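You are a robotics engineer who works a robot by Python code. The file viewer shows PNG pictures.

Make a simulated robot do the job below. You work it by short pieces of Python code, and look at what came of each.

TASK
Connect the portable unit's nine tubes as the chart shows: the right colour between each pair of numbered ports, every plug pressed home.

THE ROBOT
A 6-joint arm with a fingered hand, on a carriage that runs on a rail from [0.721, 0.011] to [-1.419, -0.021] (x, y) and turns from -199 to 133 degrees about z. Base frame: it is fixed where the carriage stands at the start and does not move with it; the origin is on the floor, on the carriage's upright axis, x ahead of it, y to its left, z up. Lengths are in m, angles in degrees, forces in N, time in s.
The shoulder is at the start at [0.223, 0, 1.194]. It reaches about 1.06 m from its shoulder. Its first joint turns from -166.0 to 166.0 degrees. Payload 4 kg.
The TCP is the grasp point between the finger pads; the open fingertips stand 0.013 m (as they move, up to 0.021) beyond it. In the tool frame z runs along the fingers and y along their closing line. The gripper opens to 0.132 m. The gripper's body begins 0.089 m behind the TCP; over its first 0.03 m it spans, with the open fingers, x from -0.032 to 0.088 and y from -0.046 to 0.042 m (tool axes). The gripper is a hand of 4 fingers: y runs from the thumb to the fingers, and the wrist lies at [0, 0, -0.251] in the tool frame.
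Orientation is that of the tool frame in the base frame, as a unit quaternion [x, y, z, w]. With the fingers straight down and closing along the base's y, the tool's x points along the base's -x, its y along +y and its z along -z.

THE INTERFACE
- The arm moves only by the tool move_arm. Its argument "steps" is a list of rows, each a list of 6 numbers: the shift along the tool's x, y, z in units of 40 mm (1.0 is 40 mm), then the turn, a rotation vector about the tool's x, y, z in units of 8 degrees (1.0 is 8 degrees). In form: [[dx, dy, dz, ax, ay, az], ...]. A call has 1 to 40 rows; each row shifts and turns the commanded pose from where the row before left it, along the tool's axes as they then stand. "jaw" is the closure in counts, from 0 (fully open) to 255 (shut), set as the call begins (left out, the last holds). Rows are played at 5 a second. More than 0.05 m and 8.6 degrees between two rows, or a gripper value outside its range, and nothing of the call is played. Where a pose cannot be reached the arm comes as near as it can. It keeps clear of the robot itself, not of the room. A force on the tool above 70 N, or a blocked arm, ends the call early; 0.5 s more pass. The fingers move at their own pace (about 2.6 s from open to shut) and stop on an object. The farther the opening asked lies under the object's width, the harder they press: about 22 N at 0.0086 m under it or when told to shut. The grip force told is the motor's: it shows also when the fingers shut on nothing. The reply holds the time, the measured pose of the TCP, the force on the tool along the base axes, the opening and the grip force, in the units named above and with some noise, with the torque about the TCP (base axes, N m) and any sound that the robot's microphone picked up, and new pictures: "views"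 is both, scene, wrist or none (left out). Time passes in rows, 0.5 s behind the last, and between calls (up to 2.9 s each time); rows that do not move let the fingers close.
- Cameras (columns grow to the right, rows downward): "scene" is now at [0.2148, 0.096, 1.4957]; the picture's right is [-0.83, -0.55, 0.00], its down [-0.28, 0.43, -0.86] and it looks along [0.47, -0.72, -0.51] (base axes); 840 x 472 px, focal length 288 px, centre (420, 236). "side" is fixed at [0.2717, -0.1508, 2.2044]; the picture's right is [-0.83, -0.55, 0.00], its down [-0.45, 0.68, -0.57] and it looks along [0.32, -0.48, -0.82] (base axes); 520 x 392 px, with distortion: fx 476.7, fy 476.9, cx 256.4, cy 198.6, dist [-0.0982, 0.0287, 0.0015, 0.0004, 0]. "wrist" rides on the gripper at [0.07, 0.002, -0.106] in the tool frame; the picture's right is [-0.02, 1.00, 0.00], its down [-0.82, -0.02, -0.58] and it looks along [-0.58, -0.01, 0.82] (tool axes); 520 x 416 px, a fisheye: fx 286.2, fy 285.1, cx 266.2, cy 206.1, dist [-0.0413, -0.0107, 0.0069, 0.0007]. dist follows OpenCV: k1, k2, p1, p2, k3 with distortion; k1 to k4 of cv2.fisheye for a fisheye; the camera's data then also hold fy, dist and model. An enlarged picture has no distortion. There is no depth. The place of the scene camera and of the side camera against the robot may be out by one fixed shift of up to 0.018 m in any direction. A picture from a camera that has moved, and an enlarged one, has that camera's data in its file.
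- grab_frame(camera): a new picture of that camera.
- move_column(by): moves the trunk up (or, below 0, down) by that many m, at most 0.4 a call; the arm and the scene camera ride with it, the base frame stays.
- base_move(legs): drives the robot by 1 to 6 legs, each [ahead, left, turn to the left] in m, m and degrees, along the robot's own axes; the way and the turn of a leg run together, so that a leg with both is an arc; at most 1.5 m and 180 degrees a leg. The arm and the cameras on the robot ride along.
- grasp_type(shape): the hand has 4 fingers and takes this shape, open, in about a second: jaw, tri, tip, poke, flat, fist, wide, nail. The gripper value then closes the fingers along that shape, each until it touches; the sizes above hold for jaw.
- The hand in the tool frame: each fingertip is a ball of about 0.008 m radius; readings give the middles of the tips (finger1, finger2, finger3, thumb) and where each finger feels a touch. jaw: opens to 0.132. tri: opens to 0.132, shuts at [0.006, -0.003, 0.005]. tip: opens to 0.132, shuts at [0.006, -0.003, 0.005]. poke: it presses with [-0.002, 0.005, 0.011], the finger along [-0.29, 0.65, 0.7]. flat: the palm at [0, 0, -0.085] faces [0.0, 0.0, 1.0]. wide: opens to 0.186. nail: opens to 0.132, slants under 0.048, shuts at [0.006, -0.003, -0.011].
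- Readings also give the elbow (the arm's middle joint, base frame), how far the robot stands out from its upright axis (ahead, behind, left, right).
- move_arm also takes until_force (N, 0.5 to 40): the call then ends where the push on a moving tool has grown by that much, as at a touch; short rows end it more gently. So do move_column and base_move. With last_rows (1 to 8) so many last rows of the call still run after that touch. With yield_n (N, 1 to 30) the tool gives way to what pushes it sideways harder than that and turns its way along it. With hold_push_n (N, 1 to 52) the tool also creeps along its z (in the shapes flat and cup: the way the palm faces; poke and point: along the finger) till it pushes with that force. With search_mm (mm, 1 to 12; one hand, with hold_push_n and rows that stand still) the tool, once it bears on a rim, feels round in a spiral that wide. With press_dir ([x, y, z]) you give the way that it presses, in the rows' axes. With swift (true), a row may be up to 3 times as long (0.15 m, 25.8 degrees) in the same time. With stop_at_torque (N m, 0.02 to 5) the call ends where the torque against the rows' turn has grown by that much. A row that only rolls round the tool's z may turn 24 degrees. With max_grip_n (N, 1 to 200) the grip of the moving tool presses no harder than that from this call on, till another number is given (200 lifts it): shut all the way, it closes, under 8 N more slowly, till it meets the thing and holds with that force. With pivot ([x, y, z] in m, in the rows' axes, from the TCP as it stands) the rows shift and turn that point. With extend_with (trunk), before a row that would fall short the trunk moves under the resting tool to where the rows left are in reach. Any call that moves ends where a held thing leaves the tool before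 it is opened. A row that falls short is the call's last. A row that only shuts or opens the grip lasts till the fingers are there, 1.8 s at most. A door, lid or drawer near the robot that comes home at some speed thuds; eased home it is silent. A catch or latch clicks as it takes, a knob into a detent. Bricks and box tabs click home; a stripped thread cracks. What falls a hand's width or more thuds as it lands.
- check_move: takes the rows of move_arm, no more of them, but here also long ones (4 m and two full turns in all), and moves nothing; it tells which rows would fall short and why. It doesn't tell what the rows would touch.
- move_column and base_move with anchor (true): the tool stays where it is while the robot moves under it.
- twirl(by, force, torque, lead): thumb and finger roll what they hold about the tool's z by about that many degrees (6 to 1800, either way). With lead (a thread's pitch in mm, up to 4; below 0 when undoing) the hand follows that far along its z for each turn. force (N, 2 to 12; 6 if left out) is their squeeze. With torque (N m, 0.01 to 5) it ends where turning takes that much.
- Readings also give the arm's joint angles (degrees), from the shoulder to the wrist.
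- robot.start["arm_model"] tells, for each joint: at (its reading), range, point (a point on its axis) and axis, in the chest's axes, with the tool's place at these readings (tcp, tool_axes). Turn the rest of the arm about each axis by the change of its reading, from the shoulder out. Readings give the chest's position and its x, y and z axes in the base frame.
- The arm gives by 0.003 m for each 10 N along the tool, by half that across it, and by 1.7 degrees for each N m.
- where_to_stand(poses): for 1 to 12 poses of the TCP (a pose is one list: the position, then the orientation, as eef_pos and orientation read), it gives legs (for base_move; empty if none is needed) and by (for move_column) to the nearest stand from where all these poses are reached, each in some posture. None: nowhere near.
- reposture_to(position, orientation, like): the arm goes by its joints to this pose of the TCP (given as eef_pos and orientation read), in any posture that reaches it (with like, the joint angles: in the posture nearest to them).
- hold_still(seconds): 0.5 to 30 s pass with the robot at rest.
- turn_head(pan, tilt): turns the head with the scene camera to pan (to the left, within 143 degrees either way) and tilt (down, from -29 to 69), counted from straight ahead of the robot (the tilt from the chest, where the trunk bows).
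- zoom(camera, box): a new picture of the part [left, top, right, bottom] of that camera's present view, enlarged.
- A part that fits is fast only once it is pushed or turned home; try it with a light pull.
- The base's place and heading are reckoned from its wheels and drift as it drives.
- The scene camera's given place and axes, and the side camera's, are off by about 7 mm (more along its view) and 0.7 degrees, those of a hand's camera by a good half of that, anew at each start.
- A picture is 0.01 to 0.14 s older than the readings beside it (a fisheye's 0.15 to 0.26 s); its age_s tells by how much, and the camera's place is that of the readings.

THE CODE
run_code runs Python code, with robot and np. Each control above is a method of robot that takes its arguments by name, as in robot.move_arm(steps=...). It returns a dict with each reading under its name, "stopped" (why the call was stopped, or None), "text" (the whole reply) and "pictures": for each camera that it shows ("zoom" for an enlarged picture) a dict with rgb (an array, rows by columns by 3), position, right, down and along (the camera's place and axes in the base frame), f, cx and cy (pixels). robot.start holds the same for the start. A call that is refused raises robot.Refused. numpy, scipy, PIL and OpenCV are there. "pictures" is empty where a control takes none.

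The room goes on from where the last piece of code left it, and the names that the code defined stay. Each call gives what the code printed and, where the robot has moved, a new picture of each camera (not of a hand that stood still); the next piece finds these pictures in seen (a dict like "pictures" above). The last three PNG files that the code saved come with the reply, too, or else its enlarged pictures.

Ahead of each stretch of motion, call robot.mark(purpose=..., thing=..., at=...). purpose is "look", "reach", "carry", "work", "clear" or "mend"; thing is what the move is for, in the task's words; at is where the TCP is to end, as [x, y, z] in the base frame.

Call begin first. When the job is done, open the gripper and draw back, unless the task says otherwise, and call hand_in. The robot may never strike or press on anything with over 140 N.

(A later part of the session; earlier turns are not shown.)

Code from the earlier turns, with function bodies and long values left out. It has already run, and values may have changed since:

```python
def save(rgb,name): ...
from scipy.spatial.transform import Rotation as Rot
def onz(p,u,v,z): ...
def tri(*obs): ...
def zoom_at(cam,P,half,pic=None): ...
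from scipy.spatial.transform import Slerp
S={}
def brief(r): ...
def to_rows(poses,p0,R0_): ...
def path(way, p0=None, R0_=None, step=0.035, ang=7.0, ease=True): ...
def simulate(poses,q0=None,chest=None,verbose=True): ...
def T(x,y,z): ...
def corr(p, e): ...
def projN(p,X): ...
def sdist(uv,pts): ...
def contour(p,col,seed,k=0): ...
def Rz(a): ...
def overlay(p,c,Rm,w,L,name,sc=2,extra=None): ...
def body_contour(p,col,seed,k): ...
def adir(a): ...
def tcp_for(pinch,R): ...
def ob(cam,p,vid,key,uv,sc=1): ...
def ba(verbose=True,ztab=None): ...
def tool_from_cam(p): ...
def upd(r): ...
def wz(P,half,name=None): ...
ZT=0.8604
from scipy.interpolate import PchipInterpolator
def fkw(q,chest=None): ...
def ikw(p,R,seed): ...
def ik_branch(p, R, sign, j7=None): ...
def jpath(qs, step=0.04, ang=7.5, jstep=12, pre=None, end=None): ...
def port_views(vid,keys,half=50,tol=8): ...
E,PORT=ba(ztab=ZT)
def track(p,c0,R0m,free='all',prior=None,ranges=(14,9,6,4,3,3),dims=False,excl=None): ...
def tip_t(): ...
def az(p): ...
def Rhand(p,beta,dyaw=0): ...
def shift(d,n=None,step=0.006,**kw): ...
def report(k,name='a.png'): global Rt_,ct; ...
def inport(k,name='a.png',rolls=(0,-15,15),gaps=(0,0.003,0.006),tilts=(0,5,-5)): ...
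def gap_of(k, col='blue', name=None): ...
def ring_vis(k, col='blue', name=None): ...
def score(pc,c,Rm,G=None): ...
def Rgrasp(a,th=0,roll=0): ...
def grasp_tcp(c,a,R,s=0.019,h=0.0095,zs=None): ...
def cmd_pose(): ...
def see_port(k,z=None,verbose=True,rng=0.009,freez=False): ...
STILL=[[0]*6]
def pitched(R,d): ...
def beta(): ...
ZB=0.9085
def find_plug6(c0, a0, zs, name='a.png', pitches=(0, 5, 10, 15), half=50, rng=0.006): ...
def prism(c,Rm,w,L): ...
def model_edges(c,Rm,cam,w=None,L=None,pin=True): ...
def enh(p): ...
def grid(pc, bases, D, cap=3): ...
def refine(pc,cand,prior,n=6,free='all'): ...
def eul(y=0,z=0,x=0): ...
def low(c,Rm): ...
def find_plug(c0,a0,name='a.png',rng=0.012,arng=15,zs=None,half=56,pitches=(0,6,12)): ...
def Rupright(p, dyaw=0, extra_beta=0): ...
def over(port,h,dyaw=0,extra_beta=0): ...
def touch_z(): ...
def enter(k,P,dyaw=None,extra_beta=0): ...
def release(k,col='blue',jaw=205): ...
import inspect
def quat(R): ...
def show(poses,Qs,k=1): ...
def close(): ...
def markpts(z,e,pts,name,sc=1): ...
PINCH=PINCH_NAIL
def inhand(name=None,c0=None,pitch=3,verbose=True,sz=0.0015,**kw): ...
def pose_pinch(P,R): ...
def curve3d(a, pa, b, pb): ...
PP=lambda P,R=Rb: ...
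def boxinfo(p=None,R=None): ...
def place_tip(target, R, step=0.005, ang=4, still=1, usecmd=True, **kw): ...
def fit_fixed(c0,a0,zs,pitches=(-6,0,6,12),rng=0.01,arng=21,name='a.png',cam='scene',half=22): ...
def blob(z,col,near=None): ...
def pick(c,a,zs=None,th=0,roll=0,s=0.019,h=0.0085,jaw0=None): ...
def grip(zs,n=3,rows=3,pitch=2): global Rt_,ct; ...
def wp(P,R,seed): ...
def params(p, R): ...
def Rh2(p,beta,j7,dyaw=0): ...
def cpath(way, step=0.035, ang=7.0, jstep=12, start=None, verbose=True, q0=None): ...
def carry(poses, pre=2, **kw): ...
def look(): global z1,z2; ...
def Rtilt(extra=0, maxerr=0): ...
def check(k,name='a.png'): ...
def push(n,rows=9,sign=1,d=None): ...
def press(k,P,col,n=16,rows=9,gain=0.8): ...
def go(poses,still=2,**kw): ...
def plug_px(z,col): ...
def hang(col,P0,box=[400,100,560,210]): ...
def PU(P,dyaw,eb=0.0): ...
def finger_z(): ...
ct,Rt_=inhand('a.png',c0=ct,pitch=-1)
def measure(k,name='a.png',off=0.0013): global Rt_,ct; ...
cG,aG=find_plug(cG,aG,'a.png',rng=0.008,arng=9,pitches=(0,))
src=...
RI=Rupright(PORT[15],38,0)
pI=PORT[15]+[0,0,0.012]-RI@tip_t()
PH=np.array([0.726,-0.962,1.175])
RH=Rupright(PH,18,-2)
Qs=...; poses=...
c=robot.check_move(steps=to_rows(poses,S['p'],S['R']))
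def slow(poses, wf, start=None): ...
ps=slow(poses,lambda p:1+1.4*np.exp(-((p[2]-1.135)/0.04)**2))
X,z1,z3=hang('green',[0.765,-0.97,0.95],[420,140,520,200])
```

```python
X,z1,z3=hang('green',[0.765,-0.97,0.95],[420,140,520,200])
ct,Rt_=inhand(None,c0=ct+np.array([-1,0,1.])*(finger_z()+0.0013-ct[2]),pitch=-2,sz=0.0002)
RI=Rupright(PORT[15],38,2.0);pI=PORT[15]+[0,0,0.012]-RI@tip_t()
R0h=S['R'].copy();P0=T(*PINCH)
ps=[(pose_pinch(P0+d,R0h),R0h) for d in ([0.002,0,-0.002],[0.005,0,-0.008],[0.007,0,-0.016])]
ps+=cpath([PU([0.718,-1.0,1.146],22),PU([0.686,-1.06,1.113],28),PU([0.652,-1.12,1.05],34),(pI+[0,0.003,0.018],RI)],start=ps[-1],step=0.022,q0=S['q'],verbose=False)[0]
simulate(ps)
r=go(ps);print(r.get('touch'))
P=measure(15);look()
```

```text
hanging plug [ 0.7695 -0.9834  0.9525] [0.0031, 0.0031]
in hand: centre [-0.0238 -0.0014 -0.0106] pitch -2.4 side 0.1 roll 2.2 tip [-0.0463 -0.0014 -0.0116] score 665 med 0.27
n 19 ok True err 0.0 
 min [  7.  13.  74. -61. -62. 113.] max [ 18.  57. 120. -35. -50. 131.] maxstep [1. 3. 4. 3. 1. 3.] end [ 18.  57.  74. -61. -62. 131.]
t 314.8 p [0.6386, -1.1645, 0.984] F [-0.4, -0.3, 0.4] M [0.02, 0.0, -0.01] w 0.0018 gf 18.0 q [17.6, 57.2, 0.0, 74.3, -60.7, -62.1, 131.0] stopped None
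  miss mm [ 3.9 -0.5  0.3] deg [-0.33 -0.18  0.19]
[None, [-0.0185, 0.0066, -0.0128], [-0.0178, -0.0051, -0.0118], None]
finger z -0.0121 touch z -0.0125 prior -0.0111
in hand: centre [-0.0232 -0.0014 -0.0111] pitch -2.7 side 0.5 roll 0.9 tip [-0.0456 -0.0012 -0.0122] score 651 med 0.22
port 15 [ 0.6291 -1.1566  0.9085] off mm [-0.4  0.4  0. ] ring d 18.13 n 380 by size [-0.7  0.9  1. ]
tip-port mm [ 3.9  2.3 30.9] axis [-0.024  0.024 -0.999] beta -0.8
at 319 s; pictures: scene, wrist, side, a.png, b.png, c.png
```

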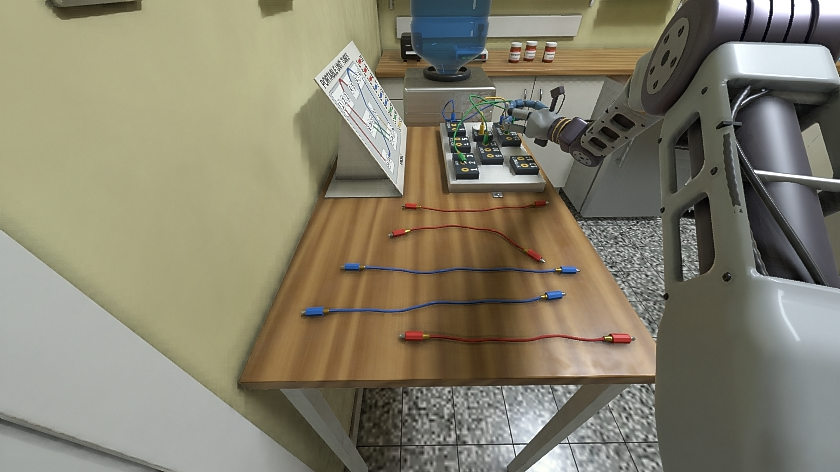

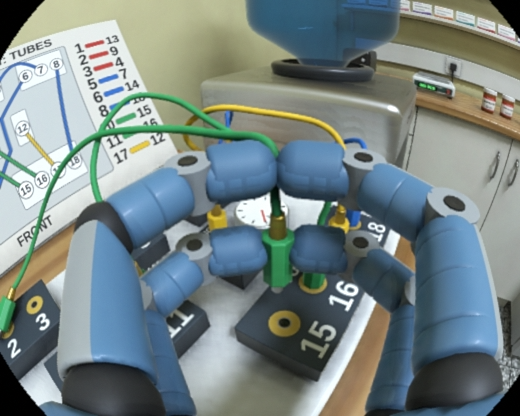

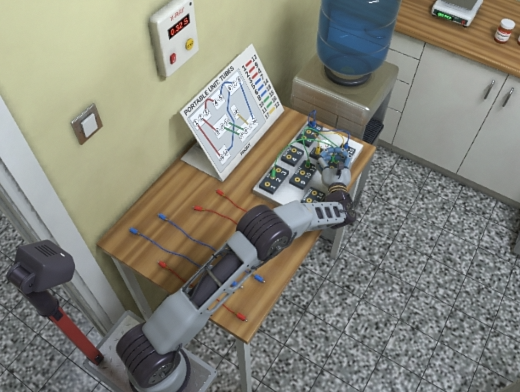

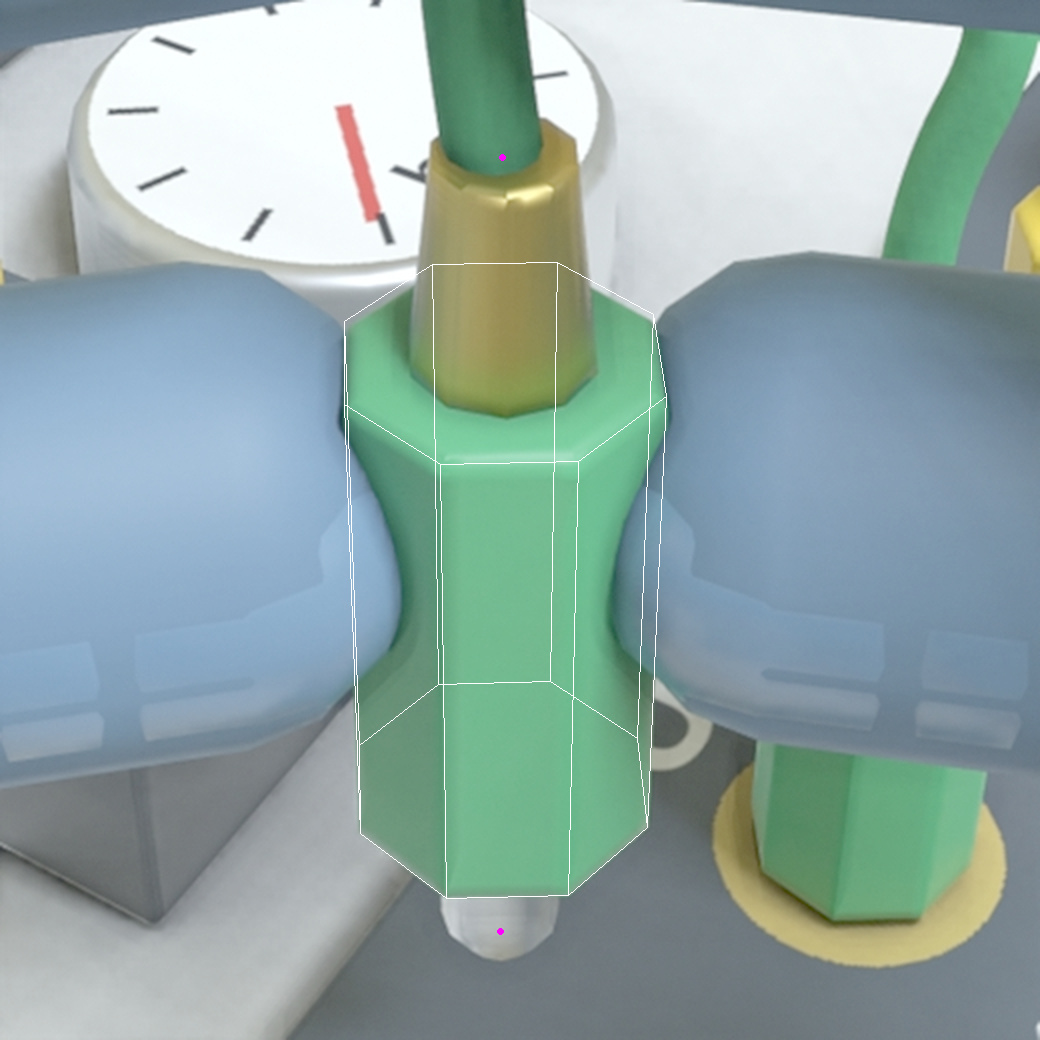

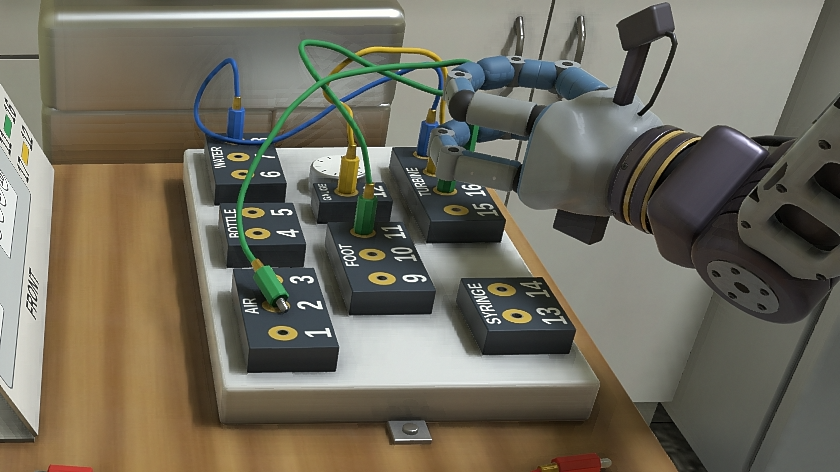

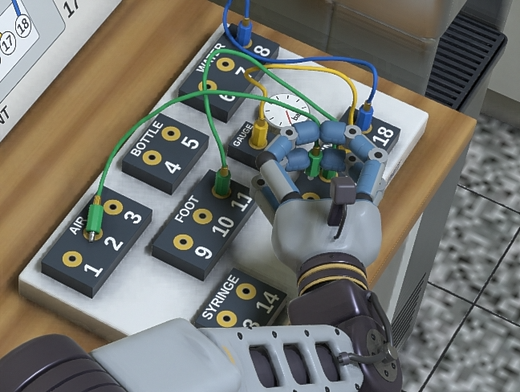

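```python
PORT[15]=P.copy()
r=place_tip(P+[0,0,0.002],Rtilt(1.5),step=0.008,still=2)
P=check(15);boxinfo()
```

```text
t 323.0 p [0.6329, -1.1674, 0.9552] F [0.1, 0.4, -0.3] M [-0.06, -0.01, 0.03] w 0.0018 gf 17.9 q [18.1, 60.5, 0.0, 72.7, -60.1, -63.4, 129.9] stopped None
  miss mm [-2.4  0.1 -1.9] deg [ 0.29 -0.19 -0.  ]
port 15 [ 0.6285 -1.1553  0.9085] off mm [-0.7  1.4  0. ] ring d 17.74 n 329 by size [ 0.   0.3 -1.6]
tip-port mm [-1.6 -1.   0.1] axis [-0.011  0.027 -1.   ] beta -1.0
box bottom corners [[0.5807, -1.0758, 0.8997], [0.5636, -1.0499, 0.8991], [0.569, -1.0835, 0.8995], [0.5519, -1.0577, 0.8989]]
at 323 s; pictures: scene, wrist, side, a.png
```

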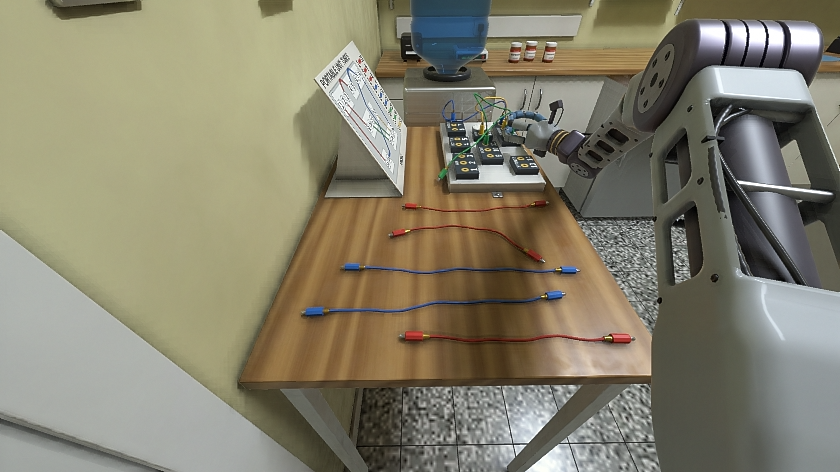

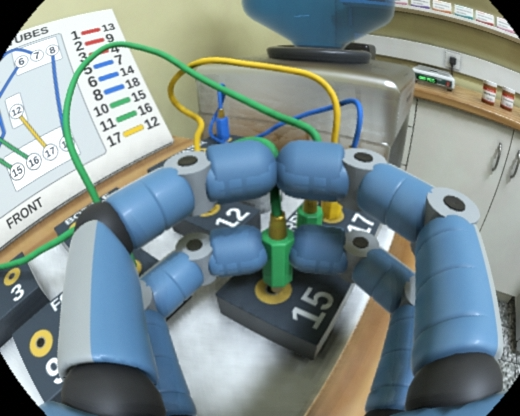

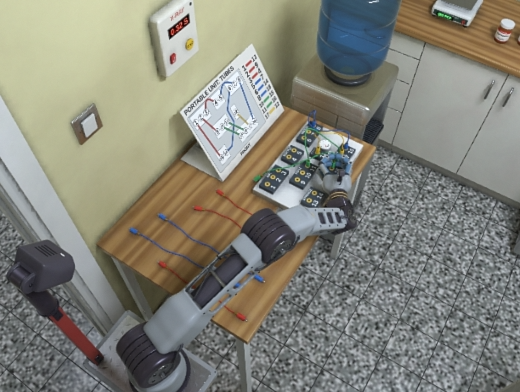

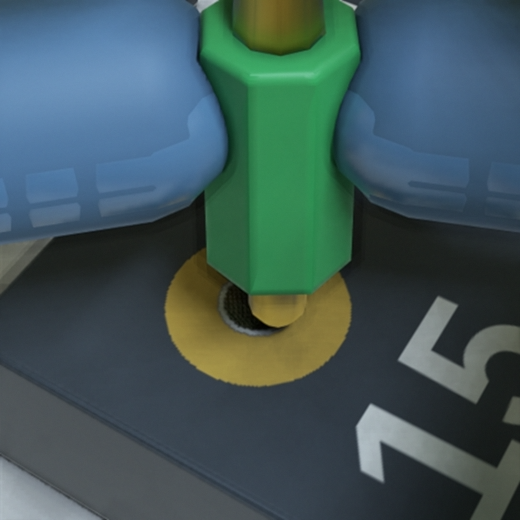

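```python
def port2(k):
    z=wz(PORT[k],50);P1=see_port(k,z);P2=see_port(k,z,verbose=False,freez=True);return 0.3*P1+0.7*P2
def check(k,name='a.png'):
    P=port2(k);d=T(*tip_t())-P;f=S['R'][:,2]*[1,1,0];f/=np.linalg.norm(f)
    print('tip-port mm',(d*1000).round(1),'ahead',round(d@f*1000,1),'left',round(d@np.cross([0,0,1],f)*1000,1),'axis',(S['R']@Rt_[:,0]).round(3),'beta',beta().round(1))
    save(wz(PORT[k]+[0,0,0.01],48)['rgb'],name);return P
P=check(15)
look()
r=shift((P-T(*tip_t()))*[1,1,0],n=1,extra=STILL);P=check(15)
```

```text
port 15 [ 0.6289 -1.156   0.9085] off mm [-0.3  0.7  0. ] ring d 17.88 n 327 by size [ 0.1  0.2 -0.8]
tip-port mm [-2.2  0.   0.6] ahead -1.2 left -1.8 axis [-0.011  0.027 -1.   ] beta -1.0
t 324.0 p [0.6352, -1.1665, 0.9563] F [1.3, 0.3, -0.1] M [0.03, 0.0, -0.02] w 0.0018 gf 17.9 q [17.9, 60.3, 0.0, 72.9, -60.0, -63.3, 129.8] stopped None
  moved mm [ 2.2 -0.4  2.2] asked [ 2.2 -0.  -0. ]
port 15 [ 0.6318 -1.158   0.9085] off mm [ 2.7 -1.3  0. ] ring d 18.21 n 322 by size [ 2.1 -0.5  1.3]
tip-port mm [-2.5  0.6  1.5] ahead -1.9 left -1.7 axis [-0.014  0.026 -1.   ] beta -1.0
at 324 s; pictures: scene, wrist, side, b.png, c.png, a.png
```

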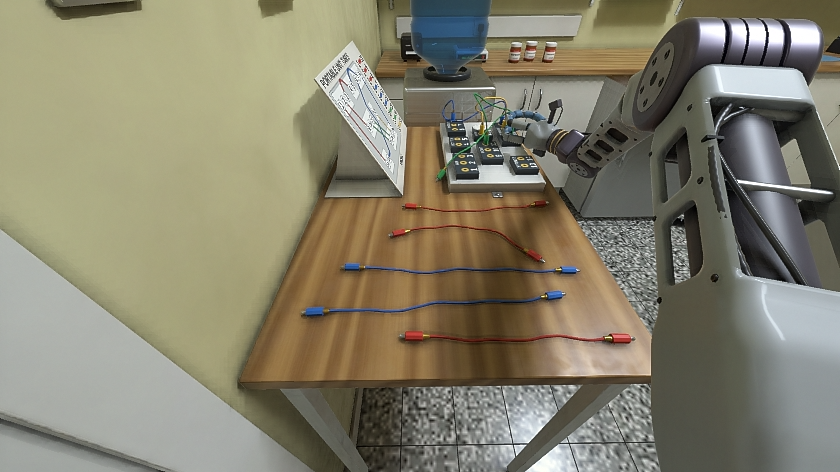

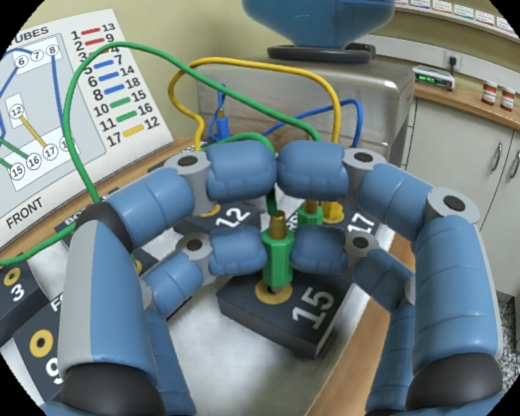

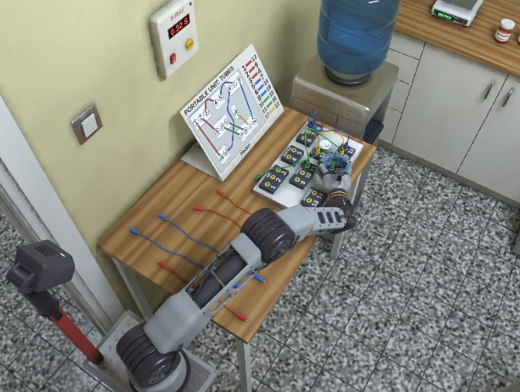

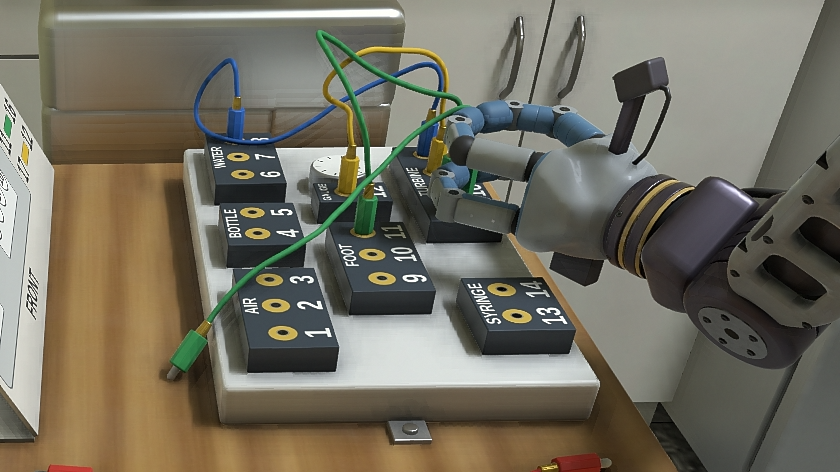

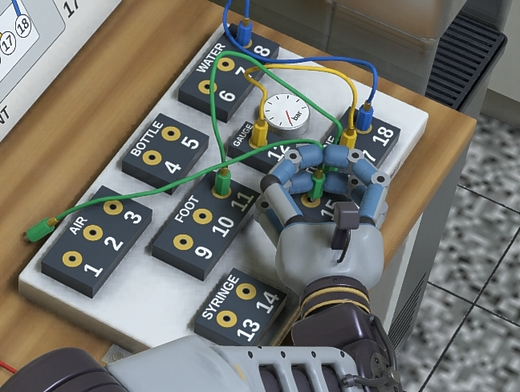

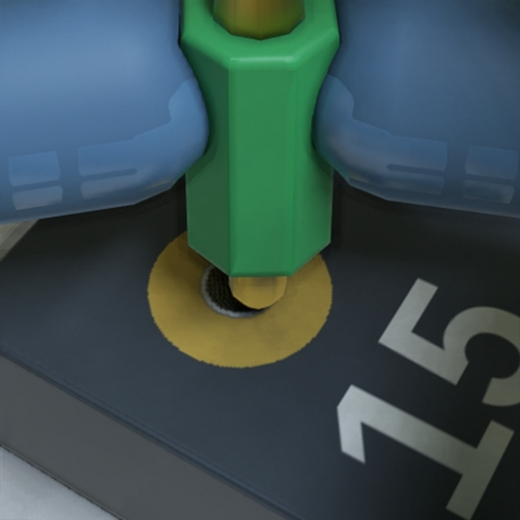

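```python
upd(S['r']);print(S['p'],S['wpic'].get('age_s'),'cmd',cmd_pose());P=check(15)
za=zoom_at('scene',[0.83,-1.01,0.89],22);save(za['rgb'],'b.png');zb=zoom_at('side',[0.83,-1.01,0.89],22);save(zb['rgb'],'c.png')
```

```text
[ 0.6338 -1.1672  0.9567] 0.227 cmd [ 0.6352 -1.1672  0.9564]
port 15 [ 0.6318 -1.158   0.9085] off mm [ 2.7 -1.3  0. ] ring d 18.21 n 322 by size [ 2.1 -0.5  1.3]
tip-port mm [-2.5  0.6  1.5] ahead -1.9 left -1.7 axis [-0.014  0.026 -1.   ] beta -1.0
at 324 s; pictures: scene, wrist, side, a.png, b.png, c.png
```

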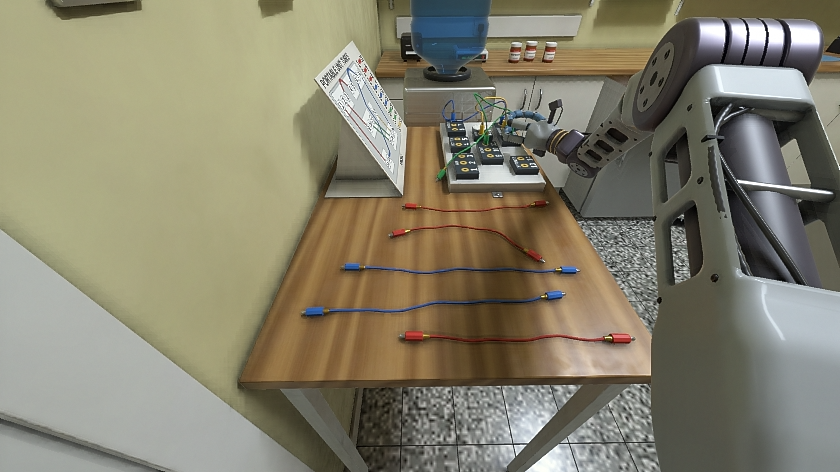

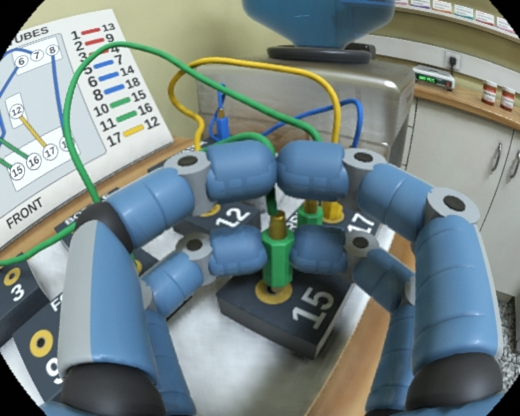

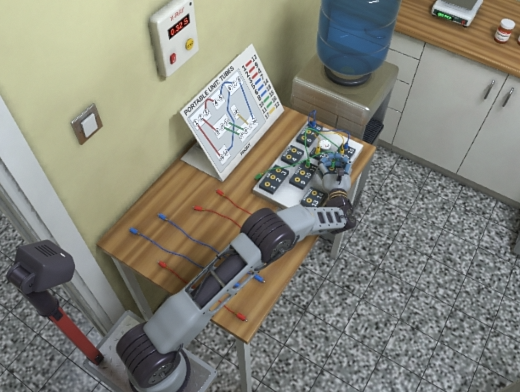

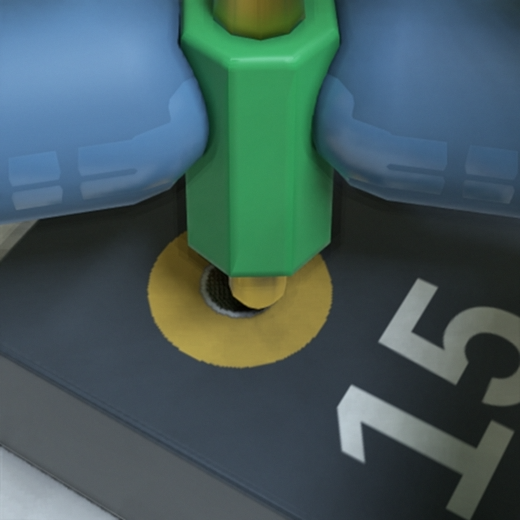

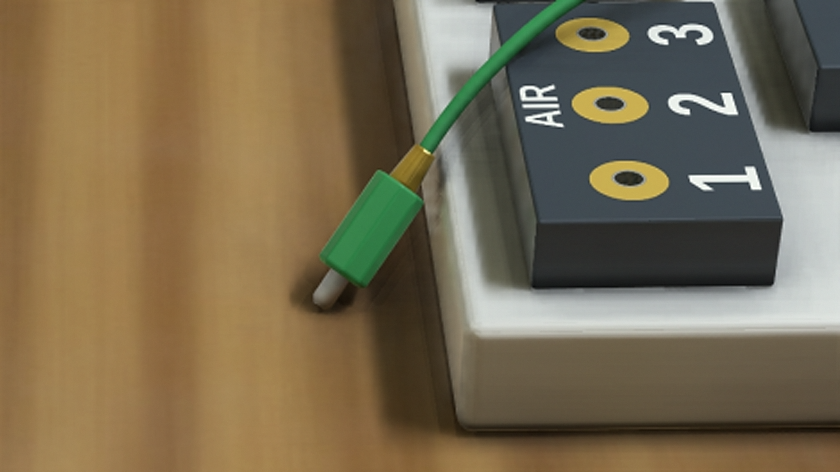

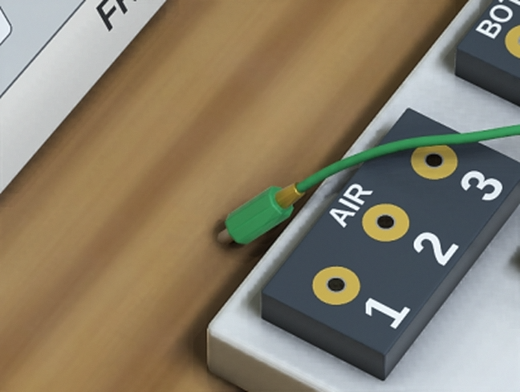

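```python
r=shift((P-T(*tip_t()))*[1,1,0],n=1,extra=STILL*2);P=check(15)
a=corr(za,E['scene']);b=corr(zb,E['side'])
cB,res=tri((a,372,229),(b,256,217));tB_,r2=tri((a,319,305),(b,221,240));sB,r3=tri((a,426,151),(b,302,188));print(cB,res,tB_,r2,sB,r3)
d=tB_-sB;print(np.linalg.norm(d),np.degrees(np.arctan2(d[1],d[0])),np.degrees(np.arcsin(-d[2]/np.linalg.norm(d))))
```

```text
t 324.7 p [0.6358, -1.1676, 0.9562] F [-1.3, -0.5, 0.7] M [0.0, 0.01, 0.05] w 0.0018 gf 18.2 q [17.7, 60.3, 0.0, 72.8, -59.8, -63.2, 129.8] stopped None
  moved mm [ 1.5 -0.6 -1.4] asked [ 2.5 -0.6 -0. ]
port 15 [ 0.6282 -1.1562  0.9085] off mm [-0.9  0.4  0. ] ring d 17.87 n 361 by size [-0.6 -0.1 -0.8]
tip-port mm [ 2.1 -0.9  1.5] ahead 1.9 left 1.3 axis [-0.012  0.024 -1.   ] beta -1.1
[ 0.8347 -1.0042  0.8796] [0.0005, 0.0005] [ 0.8473 -0.998   0.862 ] [0.0005, 0.0005] [ 0.8216 -1.0172  0.8937] [0.0004, 0.0004]
0.04511576663266184 36.85888542358656 44.52148953407886
at 325 s; pictures: scene, wrist, side, a.png
```

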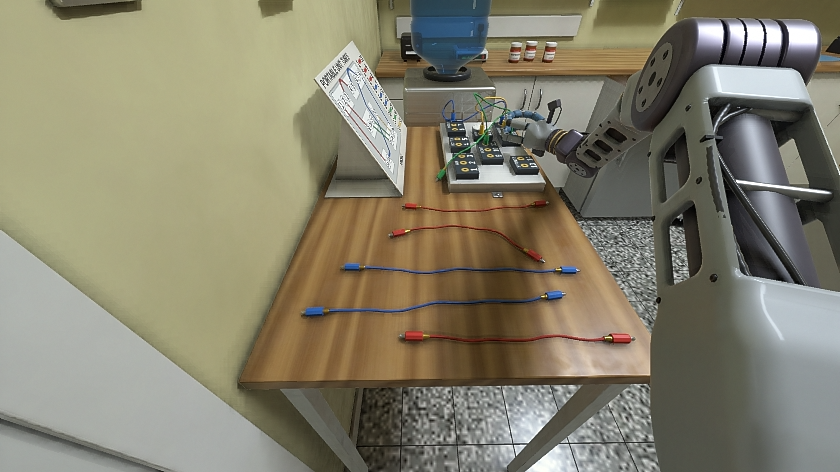

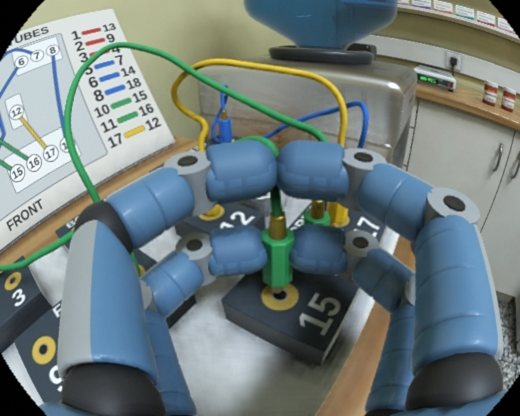

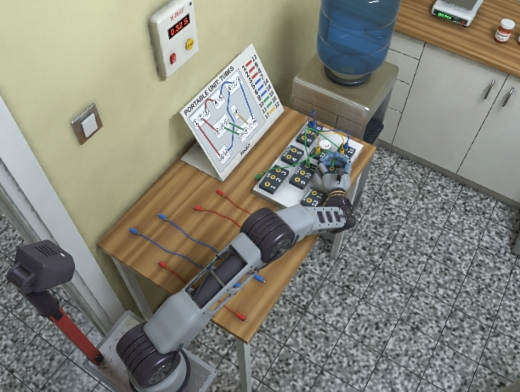

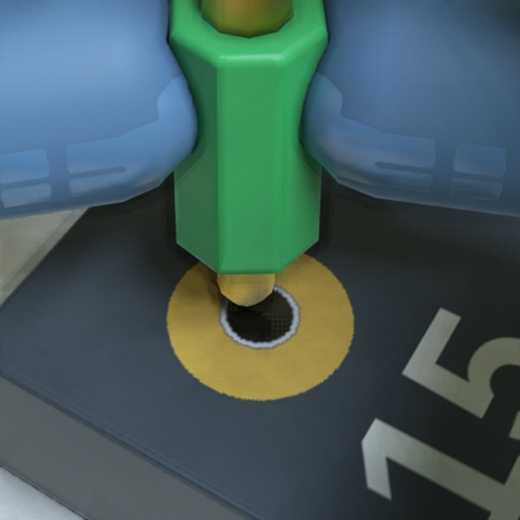

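```python
PORT[15]=np.array([0.6288,-1.1563,ZB])
def push(n,rows=9,sign=1,d=None):
    if d is not None and np.linalg.norm(d)>0.0012:
        shift(d,n=1,extra=STILL);d=None
    first=[[0]*6] if d is None else [[float(v) for v in S['R'].T@np.array(d)/0.04]+[0,0,0]]
    r=upd(robot.move_arm(steps=first+[[0]*6]*(rows-1),hold_push_n=n,press_dir=[float(v) for v in S['R'].T@[0,0,-sign]]));brief(r);print('  mean',r.get('mean force'),'heard',r.get('heard'));return r
r=press(15,P,'green',gain=0.95)
if r.get('heard')=='snap':
    release(15,'green',jaw=214)
    za=zoom_at('scene',[0.83,-1.01,0.89],22);save(za['rgb'],'b.png');zb=zoom_at('side',[0.83,-1.01,0.89],22);save(zb['rgb'],'c.png')
```

```text
t 325.3 p [0.6346, -1.1655, 0.9554] F [0.6, -0.1, -0.1] M [0.0, -0.02, 0.01] w 0.0018 gf 18.1 q [17.9, 60.2, 0.0, 73.1, -59.9, -63.4, 129.7] stopped None
  moved mm [-1.2  1.1  0.4] asked [-2.   0.8 -0. ]
t 327.3 p [0.6344, -1.1672, 0.9437] F [0.2, 0.2, 13.9] M [0.08, 0.07, 0.01] w 0.0018 gf 18.0 q [17.9, 61.7, 0.0, 72.5, -59.4, -64.0, 128.5] stopped None
  mean [0.28, -0.32, 9.07] heard snap
tip-port mm [  0.9  -0.6 -11.1] [None, [-0.0175, 0.0071, -0.0117], [-0.0174, -0.0059, -0.0117], None]
spring mm [-1.3 -1.1  7.3]
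t 327.8 p [0.6341, -1.1669, 0.9442] F [1.6, -1.4, 6.4] M [-0.01, 0.0, 0.0] w 0.0017 gf 18.1 q [17.9, 61.4, 0.0, 72.6, -59.6, -63.8, 128.8] stopped None
  moved mm [ 0.5 -0.2  0.6] asked [-0.7 -0.5  5.8]
t 329.5 p [0.634, -1.167, 0.9442] F [-0.4, 0.0, 1.1] M [-0.02, -0.03, 0.03] w 0.0214 gf 0.1 q [17.9, 61.4, 0.0, 72.7, -59.6, -63.8, 128.9] stopped None
heard None
ring showing mm 3.25 [3.2 3.1 3.2 3.3 3.2 3.  3.7]
at 330 s; pictures: scene, wrist, side, a.png, b.png, c.png
```

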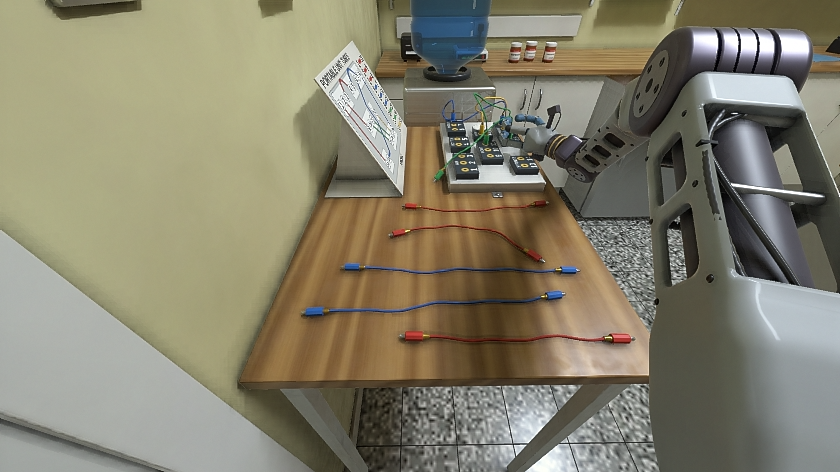

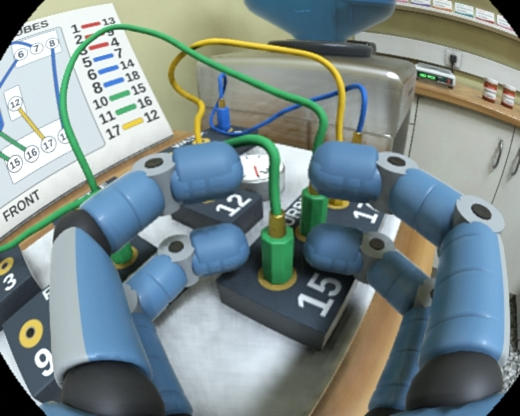

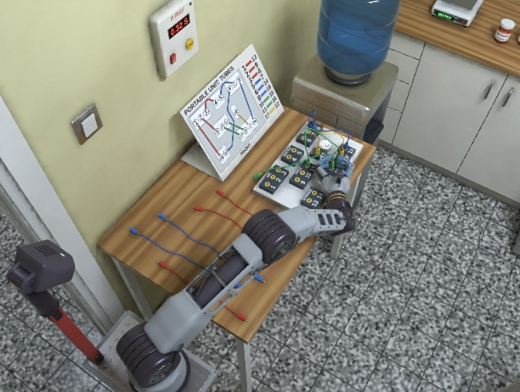

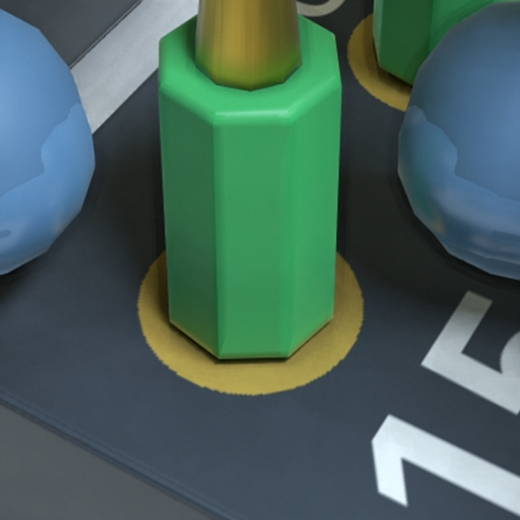

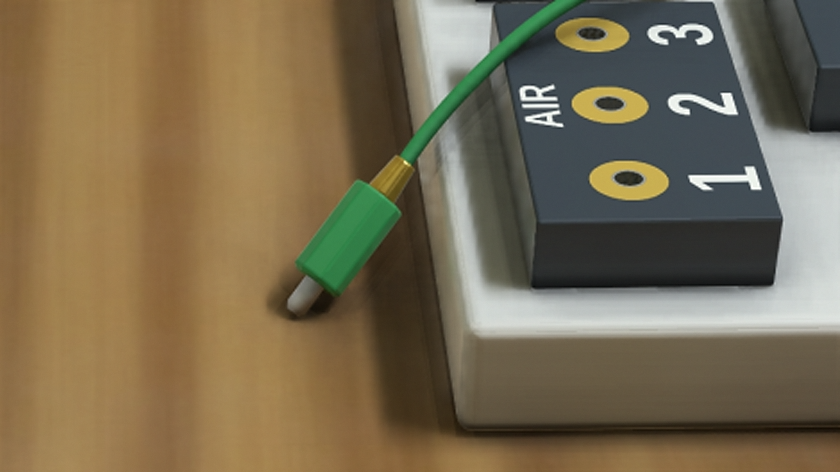

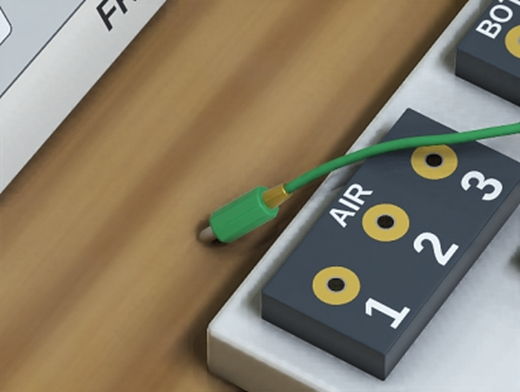

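```python
a=corr(za,E['scene']);b=corr(zb,E['side'])
cB,res=tri((a,349,238),(b,243,214));tB_,r2=tri((a,294,313),(b,201,238));sB,r3=tri((a,405,162),(b,285,190));print(cB,res,tB_,r2,sB,r3)
d=tB_-sB;print(np.linalg.norm(d),np.degrees(np.arctan2(d[1],d[0])),np.degrees(np.arcsin(-d[2]/np.linalg.norm(d))))
print('plate side at',onz(a,447,330,0.8604+0.001),onz(a,430,200,0.8604),onz(a,457,425,0.8604))
Rg=Rgrasp(188,0);pg=cB+[0.002,-0.002,0]-Rg@PINCH;print(pg,params(pg,Rg))
poses,Qs=cpath([(T(0.016,0,-0.04),S['R']),([0.63,-1.065,1.015],12,90,16),([0.69,-1.02,1.03],28,76,0),([0.81,-0.995,1.0],66,30,0),(pg+[0.002,0,0.06],Rg)],step=0.04,ang=7.5)
show(poses,Qs,2)
```

```text
[ 0.8405 -1.0037  0.8776] [0.0002, 0.0002] [ 0.8539 -0.9937  0.8627] [0.0001, 0.0001] [ 0.8269 -1.0132  0.8929] [0.0004, 0.0004]
0.04499426025058847 35.84188427547423 42.2639788888809
plate side at [ 0.8167 -0.988   0.8614] [ 0.8169 -1.0526  0.8604] [ 0.8168 -0.948   0.8604]
[ 0.8605 -1.0047  0.8666] (np.float64(90.0), np.float64(4.794082669862178), 0)
n 24 ok True err 0.0 
 min [-12.  22.  56. -61. -66.   5.] max [ 20.  61. 112.   0.  74. 129.] maxstep [ 4.  7. 11. 13.  9. 13.] end [-12.  50.  56.   0.  74.   5.]
[ 0.627 -1.159  0.947] b -1 [ 19.  61.  74. -60. -65. 129.]
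[ 0.615 -1.108  0.978] b 1 [ 20.  50.  89. -57. -64. 123.]
[ 0.624 -1.078  1.006] b 8 [ 16.  38. 103. -42. -50. 115.]
[ 0.647 -1.046  1.023] b 17 [  9.  29. 111. -22. -34. 102.]
[ 0.688 -1.021  1.03 ] b 28 [  2.  23. 111.  -0. -17.  77.]
[ 0.72  -1.01   1.028] b 37 [ -1.  22. 107.  -0.  -2.  66.]
[ 0.749 -1.003  1.023] b 45 [ -3.  22. 102.   0.  11.  56.]
[ 0.775 -0.998  1.015] b 53 [-5. 24. 97.  0. 23. 45.]
[ 0.799 -0.995  1.005] b 62 [-7. 28. 89.  0. 35. 35.]
[ 0.822 -0.995  0.991] b 71 [-9. 33. 80.  0. 48. 25.]
[ 0.843 -0.999  0.963] b 80 [-11.  40.  70.   0.  60.  15.]
[ 0.86  -1.004  0.932] b 89 [-12.  49.  58.   0.  72.   6.]
at 330 s; pictures: none, as the robot has not moved
```

```python
robot.mark(purpose='mend',thing='green tube for 10-15: loose plug off the plate edge',at=[float(v) for v in pg])
r=go(poses,jaw=196)
za=zoom_at('scene',[0.83,-1.01,0.89],22);save(za['rgb'],'b.png')
z3=wz(cB,60);save(z3['rgb'],'a.png');print('expected px',projN(corr(z3,E['wrist']),[cB,tB_,sB]).round(0))
print(tri((corr(za,E['scene']),*plug_px(za,'green')),(corr(z3,E['wrist']),*plug_px(z3,'green'))),plug_px(za,'green'),plug_px(z3,'green'))
```

```text
from commanded pose [-0.2  0.6 -2.6]
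t 334.8 p [0.8622, -1.0032, 0.9273] F [0.0, -0.3, -0.7] M [-0.01, 0.0, 0.01] w 0.0289 gf 0.1 q [-12.3, 50.3, 0.0, 55.7, -0.2, 74.2, 5.0] stopped None
  miss mm [-1.9  0.9  0.9] deg [0.23 0.33 0.  ]
expected px [[257. 269.]
 [202. 131.]
 [312. 414.]]
(array([ 0.8408, -1.0043,  0.8774]), [0.0001, 0.0001]) (np.float64(348.70656028368796), np.float64(237.81560283687944)) (np.float64(261.55609915198954), np.float64(265.92302674494454))
at 335 s; pictures: scene, wrist, side, b.png, a.png
```

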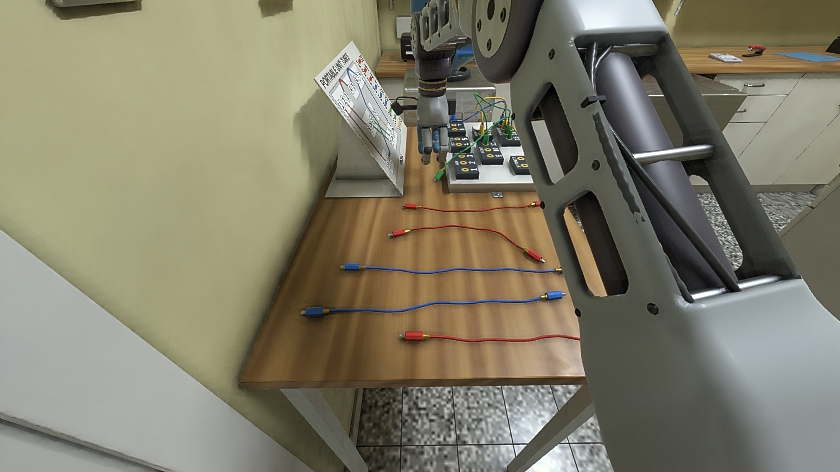

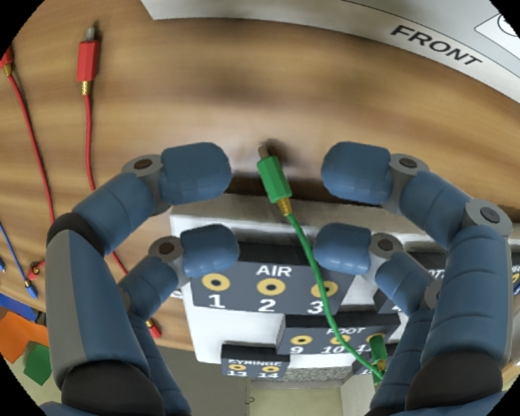

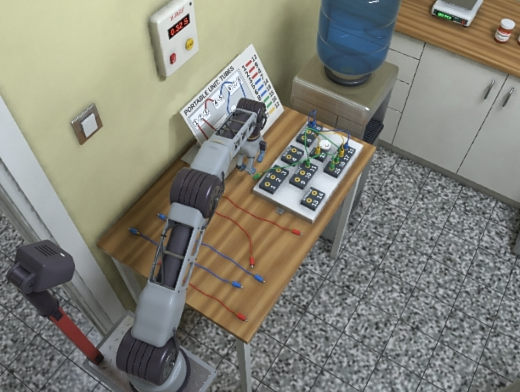

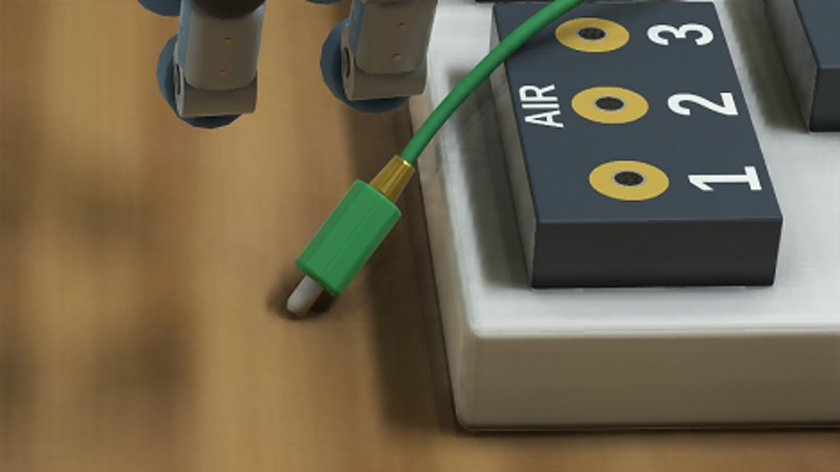

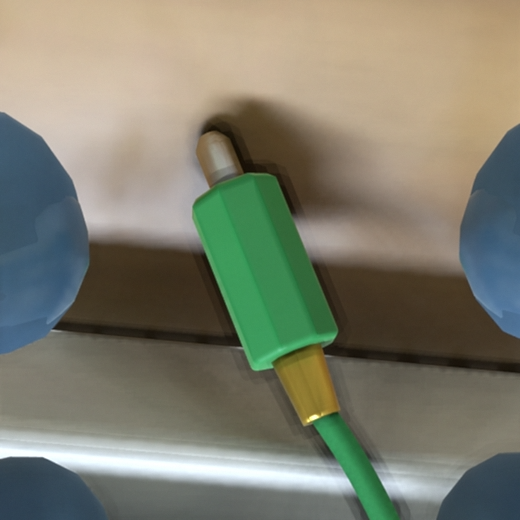

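```python
cB=np.array([0.8408,-1.0043,0.8774])
Rg=Rgrasp(193,0);pg=cB+[0.001,-0.0005,-0.0008]-Rg@PINCH
ps=path([(pg+[0.002,0,0.012],Rg)],step=0.018,ease=False)+[(pg+[0.0005,0,0.004],Rg),(pg,Rg)]
r=go(ps,still=1)
print('plug in tool',S['R'].T@(cB-S['p']),r.get('touch'))
if np.abs(r['wrist_force']).max()<3:
    r=upd(robot.move_arm(steps=STILL*5,jaw=255,max_grip_n=9));brief(r);print(r['fingertips'],r.get('touch'))
z3=wz(T(*PINCH),60);save(z3['rgb'],'a.png');za=zoom_at('scene',[0.83,-1.01,0.89],22);save(za['rgb'],'b.png')
```

```text
from commanded pose [ 1.3  0.1 -1.6]
t 336.2 p [0.8599, -1.0027, 0.8653] F [0.5, 0.2, 0.2] M [-0.02, 0.01, 0.01] w 0.0289 gf 0.1 q [-12.1, 52.5, 0.0, 60.9, 0.0, 66.5, -0.3] stopped None
  miss mm [ 0.4 -1.7  0.6] deg [-0.09  0.06  0.21]
plug in tool [-0.0189 -0.004  -0.0112] None
t 338.8 p [0.8596, -1.0027, 0.8653] F [-0.7, 0.1, 0.6] M [0.0, 0.03, -0.01] w 0.0029 gf 9.1 q [-12.1, 52.5, 0.0, 61.0, 0.0, 66.5, -0.3] stopped None
[[0.0183, 0.0043, -0.0116], [-0.0178, 0.0123, -0.0121], [-0.018, -0.0117, -0.0105], [0.0186, -0.0085, -0.011]] [None, [-0.0185, 0.006, -0.0129], [-0.0178, -0.0077, -0.0116], None]
at 339 s; pictures: scene, wrist, side, a.png, b.png
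```

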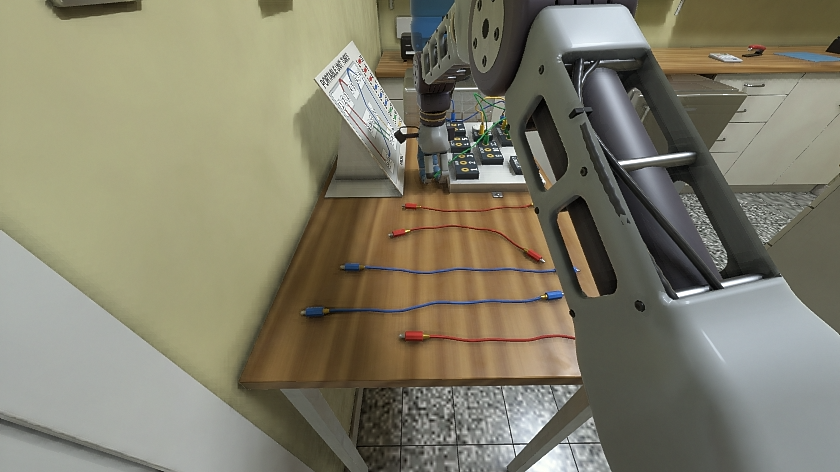

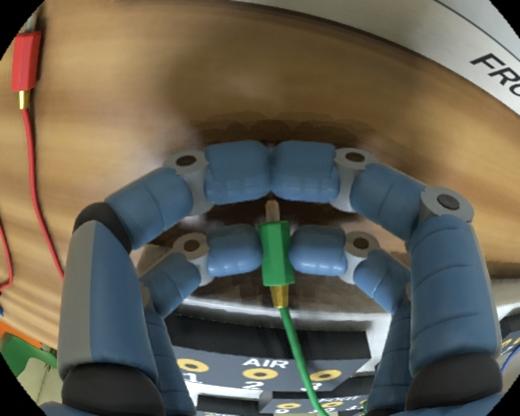

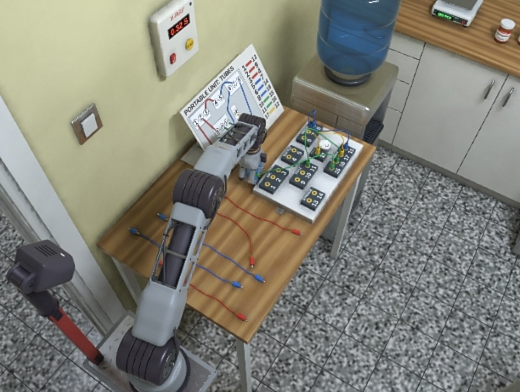

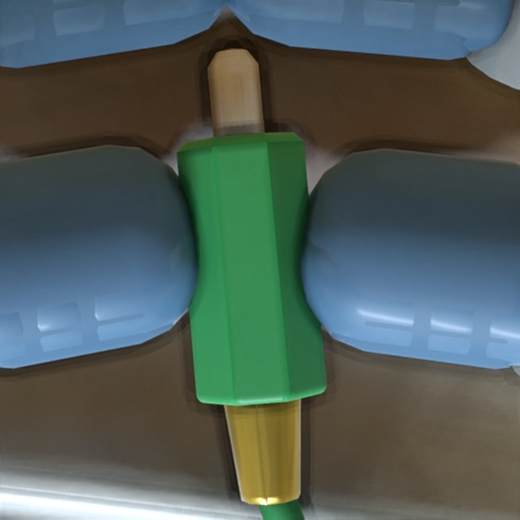

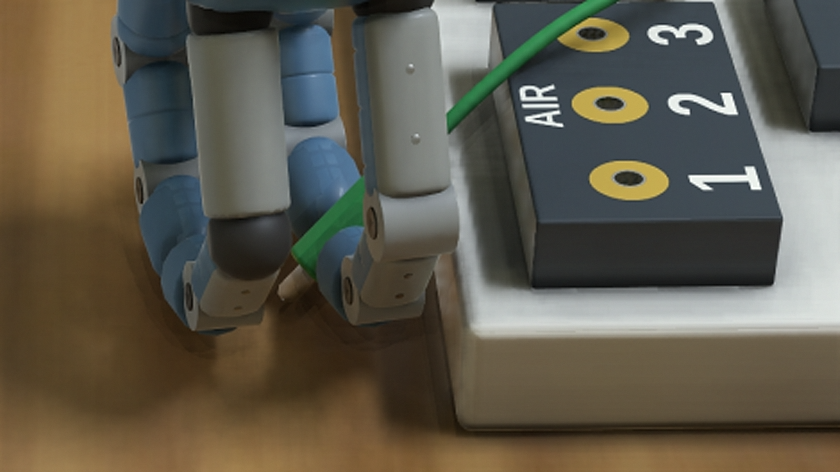

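```python
aL=243
RL=Rgrasp(aL,-10);print('plug axis there',RL@[0.77,-0.08,0.63])
PLay=np.array([0.778,-0.984,ZB+0.0135]);pL=pose_pinch(PLay,RL)
Rm=Rgrasp(212,-4)
ps=path([(S['p']+[0,0,0.025],S['R']),(pose_pinch([0.828,-0.997,0.937],Rm),Rm),(pose_pinch(PLay+[0.006,0,0.014],RL),RL)],step=0.02,ang=8)+[(pL+[0.001,0,0.005],RL),(pL,RL)]
simulate(ps)
robot.mark(purpose='mend',thing='green tube for 10-15: lay the loose plug on AIR',at=[float(v) for v in pL])
r=go(ps,still=2);print(r.get('touch'),T(*PINCH))
za=zoom_at('scene',[0.78,-1.0,0.915],22);save(za['rgb'],'b.png');z3=wz(T(*PINCH),70);save(z3['rgb'],'a.png')
```

```text
plug axis there [ 0.3226  0.8094 -0.4867]
n 11 ok True err 0.0 
 min [-12.  48.  59.  -0.  66. -59.] max [-5. 52. 62.  6. 80. -0.] maxstep [1. 2. 1. 2. 2. 9.] end [ -5.  49.  62.   5.  78. -59.]
t 342.0 p [0.7869, -0.9655, 0.9132] F [-0.7, 0.4, -0.6] M [0.03, -0.02, 0.01] w 0.0028 gf 8.9 q [-4.7, 48.3, 0.0, 62.5, 5.8, 77.5, -59.2] stopped None
  miss mm [-1.3  0.6 -0.7] deg [-0.25 -0.28 -0.07]
[None, [-0.0196, 0.0059, -0.0129], [-0.0178, -0.0074, -0.0102], None] [ 0.7767 -0.9834  0.9214]
at 342 s; pictures: scene, wrist, side, b.png, a.png
```

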